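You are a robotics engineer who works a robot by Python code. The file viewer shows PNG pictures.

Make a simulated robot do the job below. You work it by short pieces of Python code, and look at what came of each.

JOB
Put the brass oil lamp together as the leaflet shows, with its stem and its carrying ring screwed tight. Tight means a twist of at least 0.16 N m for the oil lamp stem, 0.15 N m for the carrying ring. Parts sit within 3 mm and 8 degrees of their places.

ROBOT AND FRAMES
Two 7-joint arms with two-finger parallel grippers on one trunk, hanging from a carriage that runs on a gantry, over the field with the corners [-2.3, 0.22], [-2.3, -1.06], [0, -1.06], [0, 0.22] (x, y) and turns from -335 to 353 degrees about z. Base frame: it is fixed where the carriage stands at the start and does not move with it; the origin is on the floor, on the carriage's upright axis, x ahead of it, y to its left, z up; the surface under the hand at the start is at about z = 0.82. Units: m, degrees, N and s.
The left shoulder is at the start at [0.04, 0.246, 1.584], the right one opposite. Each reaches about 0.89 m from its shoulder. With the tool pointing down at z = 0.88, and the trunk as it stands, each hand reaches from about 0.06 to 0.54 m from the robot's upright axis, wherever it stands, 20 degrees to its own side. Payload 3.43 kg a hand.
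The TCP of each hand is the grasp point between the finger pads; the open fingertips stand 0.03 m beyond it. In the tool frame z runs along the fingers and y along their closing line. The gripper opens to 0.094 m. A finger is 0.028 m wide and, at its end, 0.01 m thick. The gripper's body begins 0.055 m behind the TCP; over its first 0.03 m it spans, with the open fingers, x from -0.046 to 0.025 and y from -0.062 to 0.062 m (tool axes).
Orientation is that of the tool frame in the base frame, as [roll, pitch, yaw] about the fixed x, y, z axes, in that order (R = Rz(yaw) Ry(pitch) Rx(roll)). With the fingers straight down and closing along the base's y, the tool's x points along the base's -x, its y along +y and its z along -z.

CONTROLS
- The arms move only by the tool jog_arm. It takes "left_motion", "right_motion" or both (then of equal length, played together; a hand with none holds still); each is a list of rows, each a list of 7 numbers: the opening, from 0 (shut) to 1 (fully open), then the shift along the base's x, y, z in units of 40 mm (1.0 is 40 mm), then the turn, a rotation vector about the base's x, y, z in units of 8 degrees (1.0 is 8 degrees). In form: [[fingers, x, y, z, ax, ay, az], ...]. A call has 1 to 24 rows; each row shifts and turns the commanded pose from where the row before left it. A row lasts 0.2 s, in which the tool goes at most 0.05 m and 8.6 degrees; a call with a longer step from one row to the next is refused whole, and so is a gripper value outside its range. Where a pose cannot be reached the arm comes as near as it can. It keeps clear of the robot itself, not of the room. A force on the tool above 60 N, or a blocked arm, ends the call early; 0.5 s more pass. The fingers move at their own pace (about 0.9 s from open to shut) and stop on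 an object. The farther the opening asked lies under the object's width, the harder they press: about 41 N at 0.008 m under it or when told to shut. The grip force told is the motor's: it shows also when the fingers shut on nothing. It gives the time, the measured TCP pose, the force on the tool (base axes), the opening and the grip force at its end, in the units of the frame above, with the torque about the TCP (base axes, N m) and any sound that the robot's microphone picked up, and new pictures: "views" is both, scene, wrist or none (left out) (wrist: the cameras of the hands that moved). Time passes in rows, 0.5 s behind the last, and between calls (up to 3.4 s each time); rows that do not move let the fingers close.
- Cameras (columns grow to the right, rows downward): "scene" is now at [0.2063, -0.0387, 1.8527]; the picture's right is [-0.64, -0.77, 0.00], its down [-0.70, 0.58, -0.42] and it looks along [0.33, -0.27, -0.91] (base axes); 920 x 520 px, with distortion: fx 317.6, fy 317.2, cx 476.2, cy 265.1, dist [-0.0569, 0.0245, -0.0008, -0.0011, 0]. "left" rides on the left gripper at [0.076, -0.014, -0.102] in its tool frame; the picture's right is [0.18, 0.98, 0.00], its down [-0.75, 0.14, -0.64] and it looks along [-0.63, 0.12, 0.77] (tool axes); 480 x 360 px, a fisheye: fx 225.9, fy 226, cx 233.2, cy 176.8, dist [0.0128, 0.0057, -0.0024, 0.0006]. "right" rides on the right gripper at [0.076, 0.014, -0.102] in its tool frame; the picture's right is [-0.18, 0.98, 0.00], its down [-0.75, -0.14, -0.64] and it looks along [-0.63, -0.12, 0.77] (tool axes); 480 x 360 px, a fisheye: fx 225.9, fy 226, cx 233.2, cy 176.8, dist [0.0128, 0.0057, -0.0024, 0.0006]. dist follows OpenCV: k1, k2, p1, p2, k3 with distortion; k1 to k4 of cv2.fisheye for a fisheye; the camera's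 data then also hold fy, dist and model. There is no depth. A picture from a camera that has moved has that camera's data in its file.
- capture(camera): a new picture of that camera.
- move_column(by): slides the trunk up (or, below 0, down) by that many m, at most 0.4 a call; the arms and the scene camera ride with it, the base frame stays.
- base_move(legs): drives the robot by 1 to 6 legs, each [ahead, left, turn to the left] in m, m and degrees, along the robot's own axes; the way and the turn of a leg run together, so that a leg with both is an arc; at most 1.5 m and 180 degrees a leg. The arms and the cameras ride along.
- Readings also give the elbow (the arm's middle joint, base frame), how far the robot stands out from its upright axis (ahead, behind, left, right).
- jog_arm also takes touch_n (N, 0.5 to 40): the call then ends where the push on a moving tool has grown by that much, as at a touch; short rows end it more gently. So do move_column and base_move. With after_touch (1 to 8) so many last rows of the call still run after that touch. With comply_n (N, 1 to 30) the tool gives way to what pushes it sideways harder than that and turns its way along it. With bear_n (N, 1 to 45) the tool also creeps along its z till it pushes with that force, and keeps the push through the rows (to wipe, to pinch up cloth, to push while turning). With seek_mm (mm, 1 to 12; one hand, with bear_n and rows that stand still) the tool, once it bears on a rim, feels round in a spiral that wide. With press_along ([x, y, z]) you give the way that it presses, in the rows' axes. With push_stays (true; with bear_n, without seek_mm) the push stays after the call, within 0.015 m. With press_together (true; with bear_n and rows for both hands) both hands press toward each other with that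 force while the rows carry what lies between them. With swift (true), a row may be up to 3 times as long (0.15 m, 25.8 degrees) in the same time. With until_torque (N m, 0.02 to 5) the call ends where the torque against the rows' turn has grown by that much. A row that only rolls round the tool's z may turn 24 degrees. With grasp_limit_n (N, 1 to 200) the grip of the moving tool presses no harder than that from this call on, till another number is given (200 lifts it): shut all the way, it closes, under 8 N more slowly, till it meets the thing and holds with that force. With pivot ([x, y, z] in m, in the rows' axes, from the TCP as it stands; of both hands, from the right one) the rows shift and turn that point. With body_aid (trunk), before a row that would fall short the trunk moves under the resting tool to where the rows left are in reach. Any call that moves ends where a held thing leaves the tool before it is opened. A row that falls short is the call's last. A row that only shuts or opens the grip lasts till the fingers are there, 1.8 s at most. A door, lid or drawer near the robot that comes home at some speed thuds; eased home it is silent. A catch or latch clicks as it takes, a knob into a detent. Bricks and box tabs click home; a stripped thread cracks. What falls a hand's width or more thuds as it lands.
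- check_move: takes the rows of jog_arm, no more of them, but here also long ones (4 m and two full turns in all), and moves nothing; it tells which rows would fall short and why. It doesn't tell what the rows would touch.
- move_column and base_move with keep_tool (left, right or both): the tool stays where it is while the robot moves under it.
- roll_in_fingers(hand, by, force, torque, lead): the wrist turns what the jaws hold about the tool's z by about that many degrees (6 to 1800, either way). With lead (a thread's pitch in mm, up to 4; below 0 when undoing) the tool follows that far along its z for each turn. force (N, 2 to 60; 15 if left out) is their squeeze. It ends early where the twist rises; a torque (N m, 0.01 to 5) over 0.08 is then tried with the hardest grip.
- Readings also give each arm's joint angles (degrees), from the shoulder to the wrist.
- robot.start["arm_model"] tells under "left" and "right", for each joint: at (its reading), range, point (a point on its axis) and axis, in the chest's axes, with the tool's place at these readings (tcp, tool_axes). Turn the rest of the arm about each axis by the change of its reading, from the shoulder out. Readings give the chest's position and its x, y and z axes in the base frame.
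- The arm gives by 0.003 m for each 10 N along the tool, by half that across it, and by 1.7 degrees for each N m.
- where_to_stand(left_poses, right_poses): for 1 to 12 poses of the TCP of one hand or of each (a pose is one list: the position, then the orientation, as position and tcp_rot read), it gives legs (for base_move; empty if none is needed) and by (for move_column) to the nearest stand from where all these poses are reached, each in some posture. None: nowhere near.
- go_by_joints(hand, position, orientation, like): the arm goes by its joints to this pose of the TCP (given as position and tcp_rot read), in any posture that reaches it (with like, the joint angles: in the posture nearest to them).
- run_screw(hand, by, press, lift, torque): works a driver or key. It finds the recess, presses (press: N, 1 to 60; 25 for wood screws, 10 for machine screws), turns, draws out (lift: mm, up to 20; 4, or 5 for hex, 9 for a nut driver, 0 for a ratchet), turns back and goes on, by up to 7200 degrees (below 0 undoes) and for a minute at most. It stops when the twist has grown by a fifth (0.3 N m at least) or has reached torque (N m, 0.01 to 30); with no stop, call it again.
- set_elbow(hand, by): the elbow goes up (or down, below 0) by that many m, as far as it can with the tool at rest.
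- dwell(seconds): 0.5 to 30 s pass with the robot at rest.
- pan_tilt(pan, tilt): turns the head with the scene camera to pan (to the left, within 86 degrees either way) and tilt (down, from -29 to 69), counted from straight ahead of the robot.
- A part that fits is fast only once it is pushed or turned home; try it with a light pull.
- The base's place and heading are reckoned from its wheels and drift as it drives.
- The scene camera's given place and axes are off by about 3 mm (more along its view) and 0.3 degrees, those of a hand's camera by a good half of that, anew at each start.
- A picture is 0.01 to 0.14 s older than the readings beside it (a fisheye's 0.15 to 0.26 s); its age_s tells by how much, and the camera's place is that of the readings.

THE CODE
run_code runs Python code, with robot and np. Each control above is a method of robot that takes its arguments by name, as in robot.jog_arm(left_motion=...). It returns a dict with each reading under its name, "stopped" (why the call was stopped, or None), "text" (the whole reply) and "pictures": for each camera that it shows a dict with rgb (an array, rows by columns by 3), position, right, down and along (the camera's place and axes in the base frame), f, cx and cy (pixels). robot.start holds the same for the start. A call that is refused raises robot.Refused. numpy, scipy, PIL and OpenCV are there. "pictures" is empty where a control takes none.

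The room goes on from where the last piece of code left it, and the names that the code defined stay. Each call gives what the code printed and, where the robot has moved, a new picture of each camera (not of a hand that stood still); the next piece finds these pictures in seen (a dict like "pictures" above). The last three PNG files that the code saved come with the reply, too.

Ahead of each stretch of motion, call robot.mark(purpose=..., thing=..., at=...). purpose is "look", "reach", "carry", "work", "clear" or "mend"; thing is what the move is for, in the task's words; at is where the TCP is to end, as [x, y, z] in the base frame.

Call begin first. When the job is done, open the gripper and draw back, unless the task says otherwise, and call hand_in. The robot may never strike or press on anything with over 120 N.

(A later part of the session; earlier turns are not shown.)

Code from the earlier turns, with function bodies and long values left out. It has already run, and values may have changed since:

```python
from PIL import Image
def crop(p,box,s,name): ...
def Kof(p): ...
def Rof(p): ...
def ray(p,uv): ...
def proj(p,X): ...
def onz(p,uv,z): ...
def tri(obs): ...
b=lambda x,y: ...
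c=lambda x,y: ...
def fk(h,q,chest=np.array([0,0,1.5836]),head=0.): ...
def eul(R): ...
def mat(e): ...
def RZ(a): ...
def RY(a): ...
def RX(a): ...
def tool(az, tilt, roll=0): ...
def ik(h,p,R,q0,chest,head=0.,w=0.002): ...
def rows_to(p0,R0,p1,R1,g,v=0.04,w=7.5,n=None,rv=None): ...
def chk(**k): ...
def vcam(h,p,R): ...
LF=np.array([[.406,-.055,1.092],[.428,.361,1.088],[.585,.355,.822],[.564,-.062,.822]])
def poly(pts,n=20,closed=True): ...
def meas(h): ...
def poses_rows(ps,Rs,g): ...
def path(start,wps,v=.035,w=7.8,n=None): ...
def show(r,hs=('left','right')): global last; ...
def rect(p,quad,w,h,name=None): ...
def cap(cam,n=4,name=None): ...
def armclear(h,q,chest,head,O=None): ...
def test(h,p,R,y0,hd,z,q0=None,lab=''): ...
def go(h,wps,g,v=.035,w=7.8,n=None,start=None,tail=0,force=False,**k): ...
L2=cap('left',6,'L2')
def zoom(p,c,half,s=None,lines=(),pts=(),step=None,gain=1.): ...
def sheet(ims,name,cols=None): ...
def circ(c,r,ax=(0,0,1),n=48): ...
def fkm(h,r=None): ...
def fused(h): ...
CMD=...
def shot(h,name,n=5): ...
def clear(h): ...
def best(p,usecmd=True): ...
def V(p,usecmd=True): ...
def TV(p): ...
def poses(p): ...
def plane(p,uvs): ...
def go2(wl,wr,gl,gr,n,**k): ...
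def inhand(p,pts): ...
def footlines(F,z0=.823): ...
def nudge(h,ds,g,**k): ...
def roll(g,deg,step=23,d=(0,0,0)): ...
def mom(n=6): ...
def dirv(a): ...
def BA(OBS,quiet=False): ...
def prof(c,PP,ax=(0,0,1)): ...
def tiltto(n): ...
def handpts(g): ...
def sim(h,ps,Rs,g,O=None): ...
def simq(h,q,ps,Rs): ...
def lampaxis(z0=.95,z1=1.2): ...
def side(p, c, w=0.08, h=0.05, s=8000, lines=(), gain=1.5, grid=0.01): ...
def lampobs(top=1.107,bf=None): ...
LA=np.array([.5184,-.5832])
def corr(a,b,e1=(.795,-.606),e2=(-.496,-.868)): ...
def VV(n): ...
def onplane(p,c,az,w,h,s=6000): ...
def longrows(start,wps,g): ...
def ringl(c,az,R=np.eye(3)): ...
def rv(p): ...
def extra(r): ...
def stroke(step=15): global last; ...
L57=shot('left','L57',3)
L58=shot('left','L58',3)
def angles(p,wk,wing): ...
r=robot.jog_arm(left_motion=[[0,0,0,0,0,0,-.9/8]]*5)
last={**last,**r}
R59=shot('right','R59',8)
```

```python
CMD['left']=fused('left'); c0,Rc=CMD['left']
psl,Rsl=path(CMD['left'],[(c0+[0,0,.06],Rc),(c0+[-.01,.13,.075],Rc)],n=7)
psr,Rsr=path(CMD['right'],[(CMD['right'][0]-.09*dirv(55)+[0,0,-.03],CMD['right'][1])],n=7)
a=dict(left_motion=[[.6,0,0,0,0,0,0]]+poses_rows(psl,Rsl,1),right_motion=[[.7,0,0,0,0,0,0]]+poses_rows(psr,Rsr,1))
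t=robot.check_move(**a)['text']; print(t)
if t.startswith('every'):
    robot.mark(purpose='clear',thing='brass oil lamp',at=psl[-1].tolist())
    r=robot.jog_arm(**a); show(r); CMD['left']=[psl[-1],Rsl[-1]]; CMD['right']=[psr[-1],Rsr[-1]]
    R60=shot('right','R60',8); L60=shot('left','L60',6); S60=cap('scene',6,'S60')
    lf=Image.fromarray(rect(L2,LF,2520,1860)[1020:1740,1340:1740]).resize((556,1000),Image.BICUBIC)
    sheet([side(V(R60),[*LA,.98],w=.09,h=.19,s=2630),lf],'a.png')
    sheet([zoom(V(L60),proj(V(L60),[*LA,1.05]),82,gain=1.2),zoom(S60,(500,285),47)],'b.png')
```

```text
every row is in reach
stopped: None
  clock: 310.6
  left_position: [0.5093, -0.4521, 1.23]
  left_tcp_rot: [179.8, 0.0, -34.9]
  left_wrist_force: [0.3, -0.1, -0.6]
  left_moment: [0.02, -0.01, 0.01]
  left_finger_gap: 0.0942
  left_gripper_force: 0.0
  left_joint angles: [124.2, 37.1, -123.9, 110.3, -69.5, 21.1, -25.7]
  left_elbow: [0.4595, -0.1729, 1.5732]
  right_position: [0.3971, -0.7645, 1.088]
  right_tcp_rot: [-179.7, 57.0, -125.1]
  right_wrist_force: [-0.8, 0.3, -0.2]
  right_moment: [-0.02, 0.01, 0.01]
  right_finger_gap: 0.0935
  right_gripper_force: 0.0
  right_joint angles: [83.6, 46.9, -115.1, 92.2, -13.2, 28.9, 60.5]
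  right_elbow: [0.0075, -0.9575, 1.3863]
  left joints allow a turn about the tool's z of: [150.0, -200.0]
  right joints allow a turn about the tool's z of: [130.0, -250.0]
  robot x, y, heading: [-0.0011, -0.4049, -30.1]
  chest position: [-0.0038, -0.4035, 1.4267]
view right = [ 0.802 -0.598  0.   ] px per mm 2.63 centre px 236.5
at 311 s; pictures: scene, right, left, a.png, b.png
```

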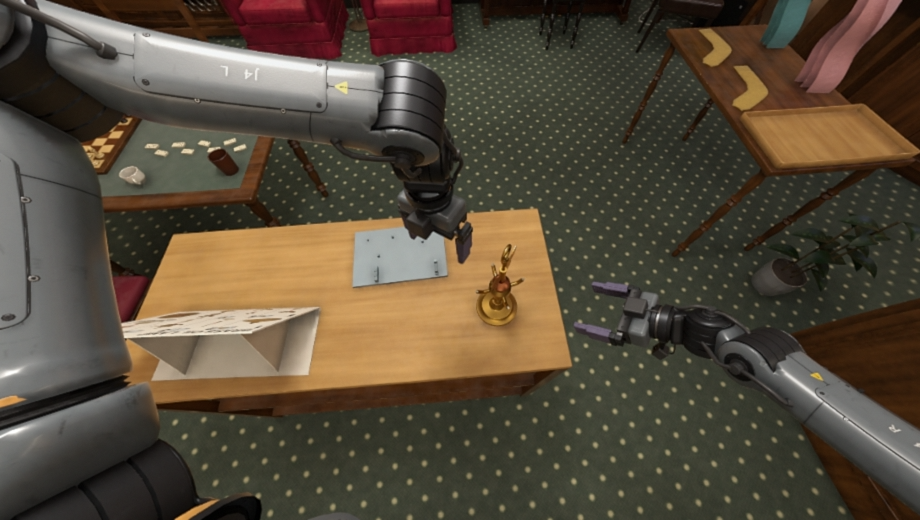

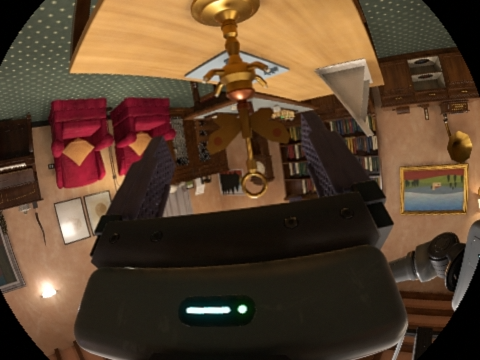

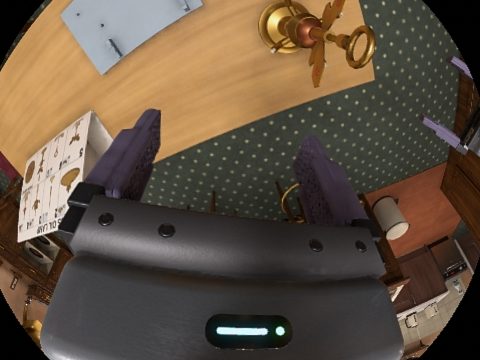

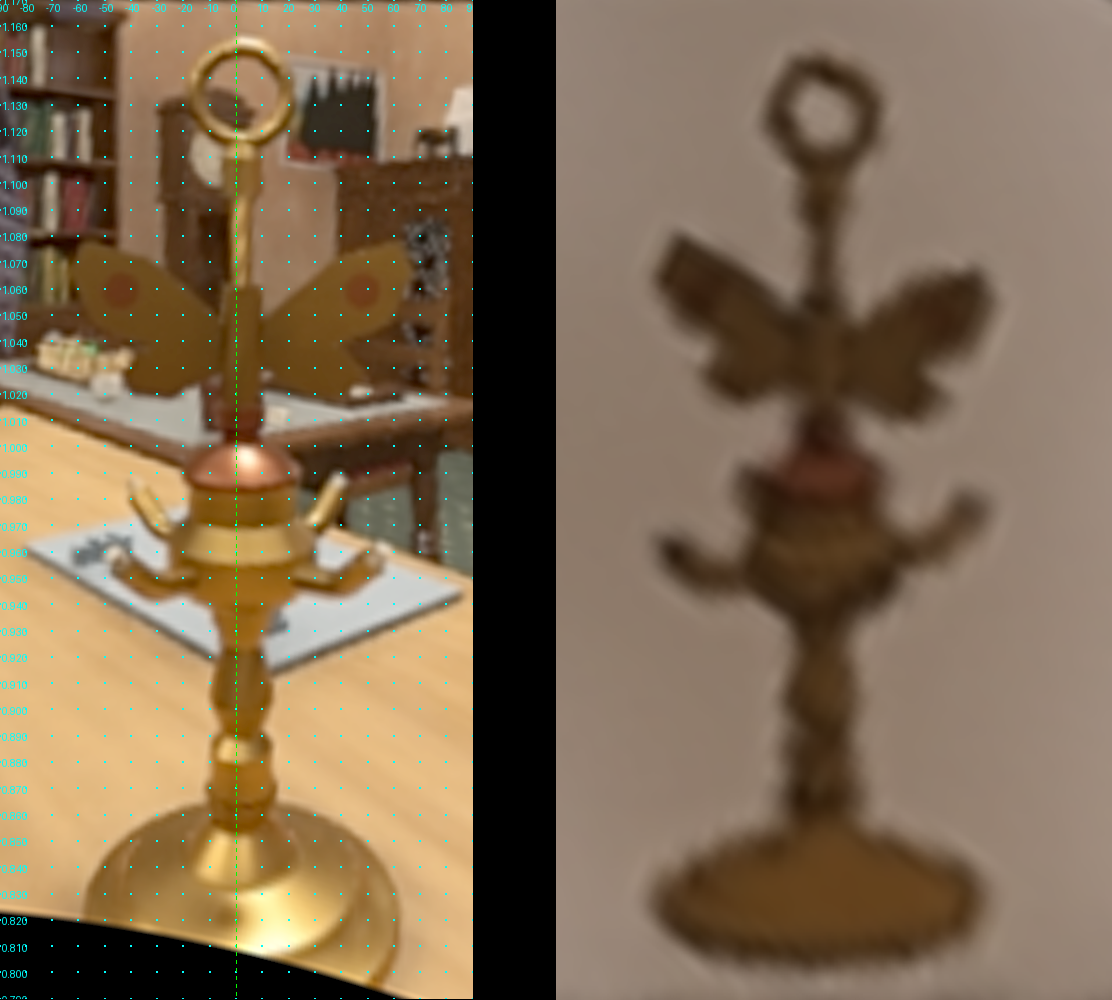

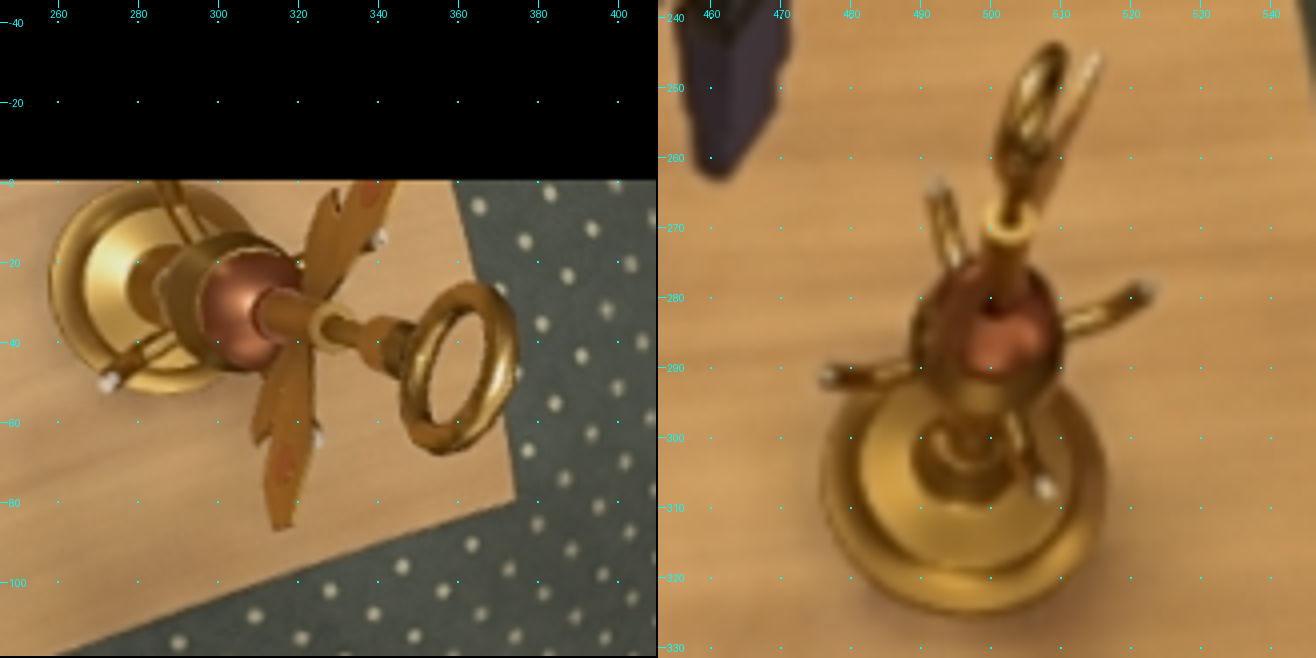

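Request:
hand_in()

```text
Handed in.
```

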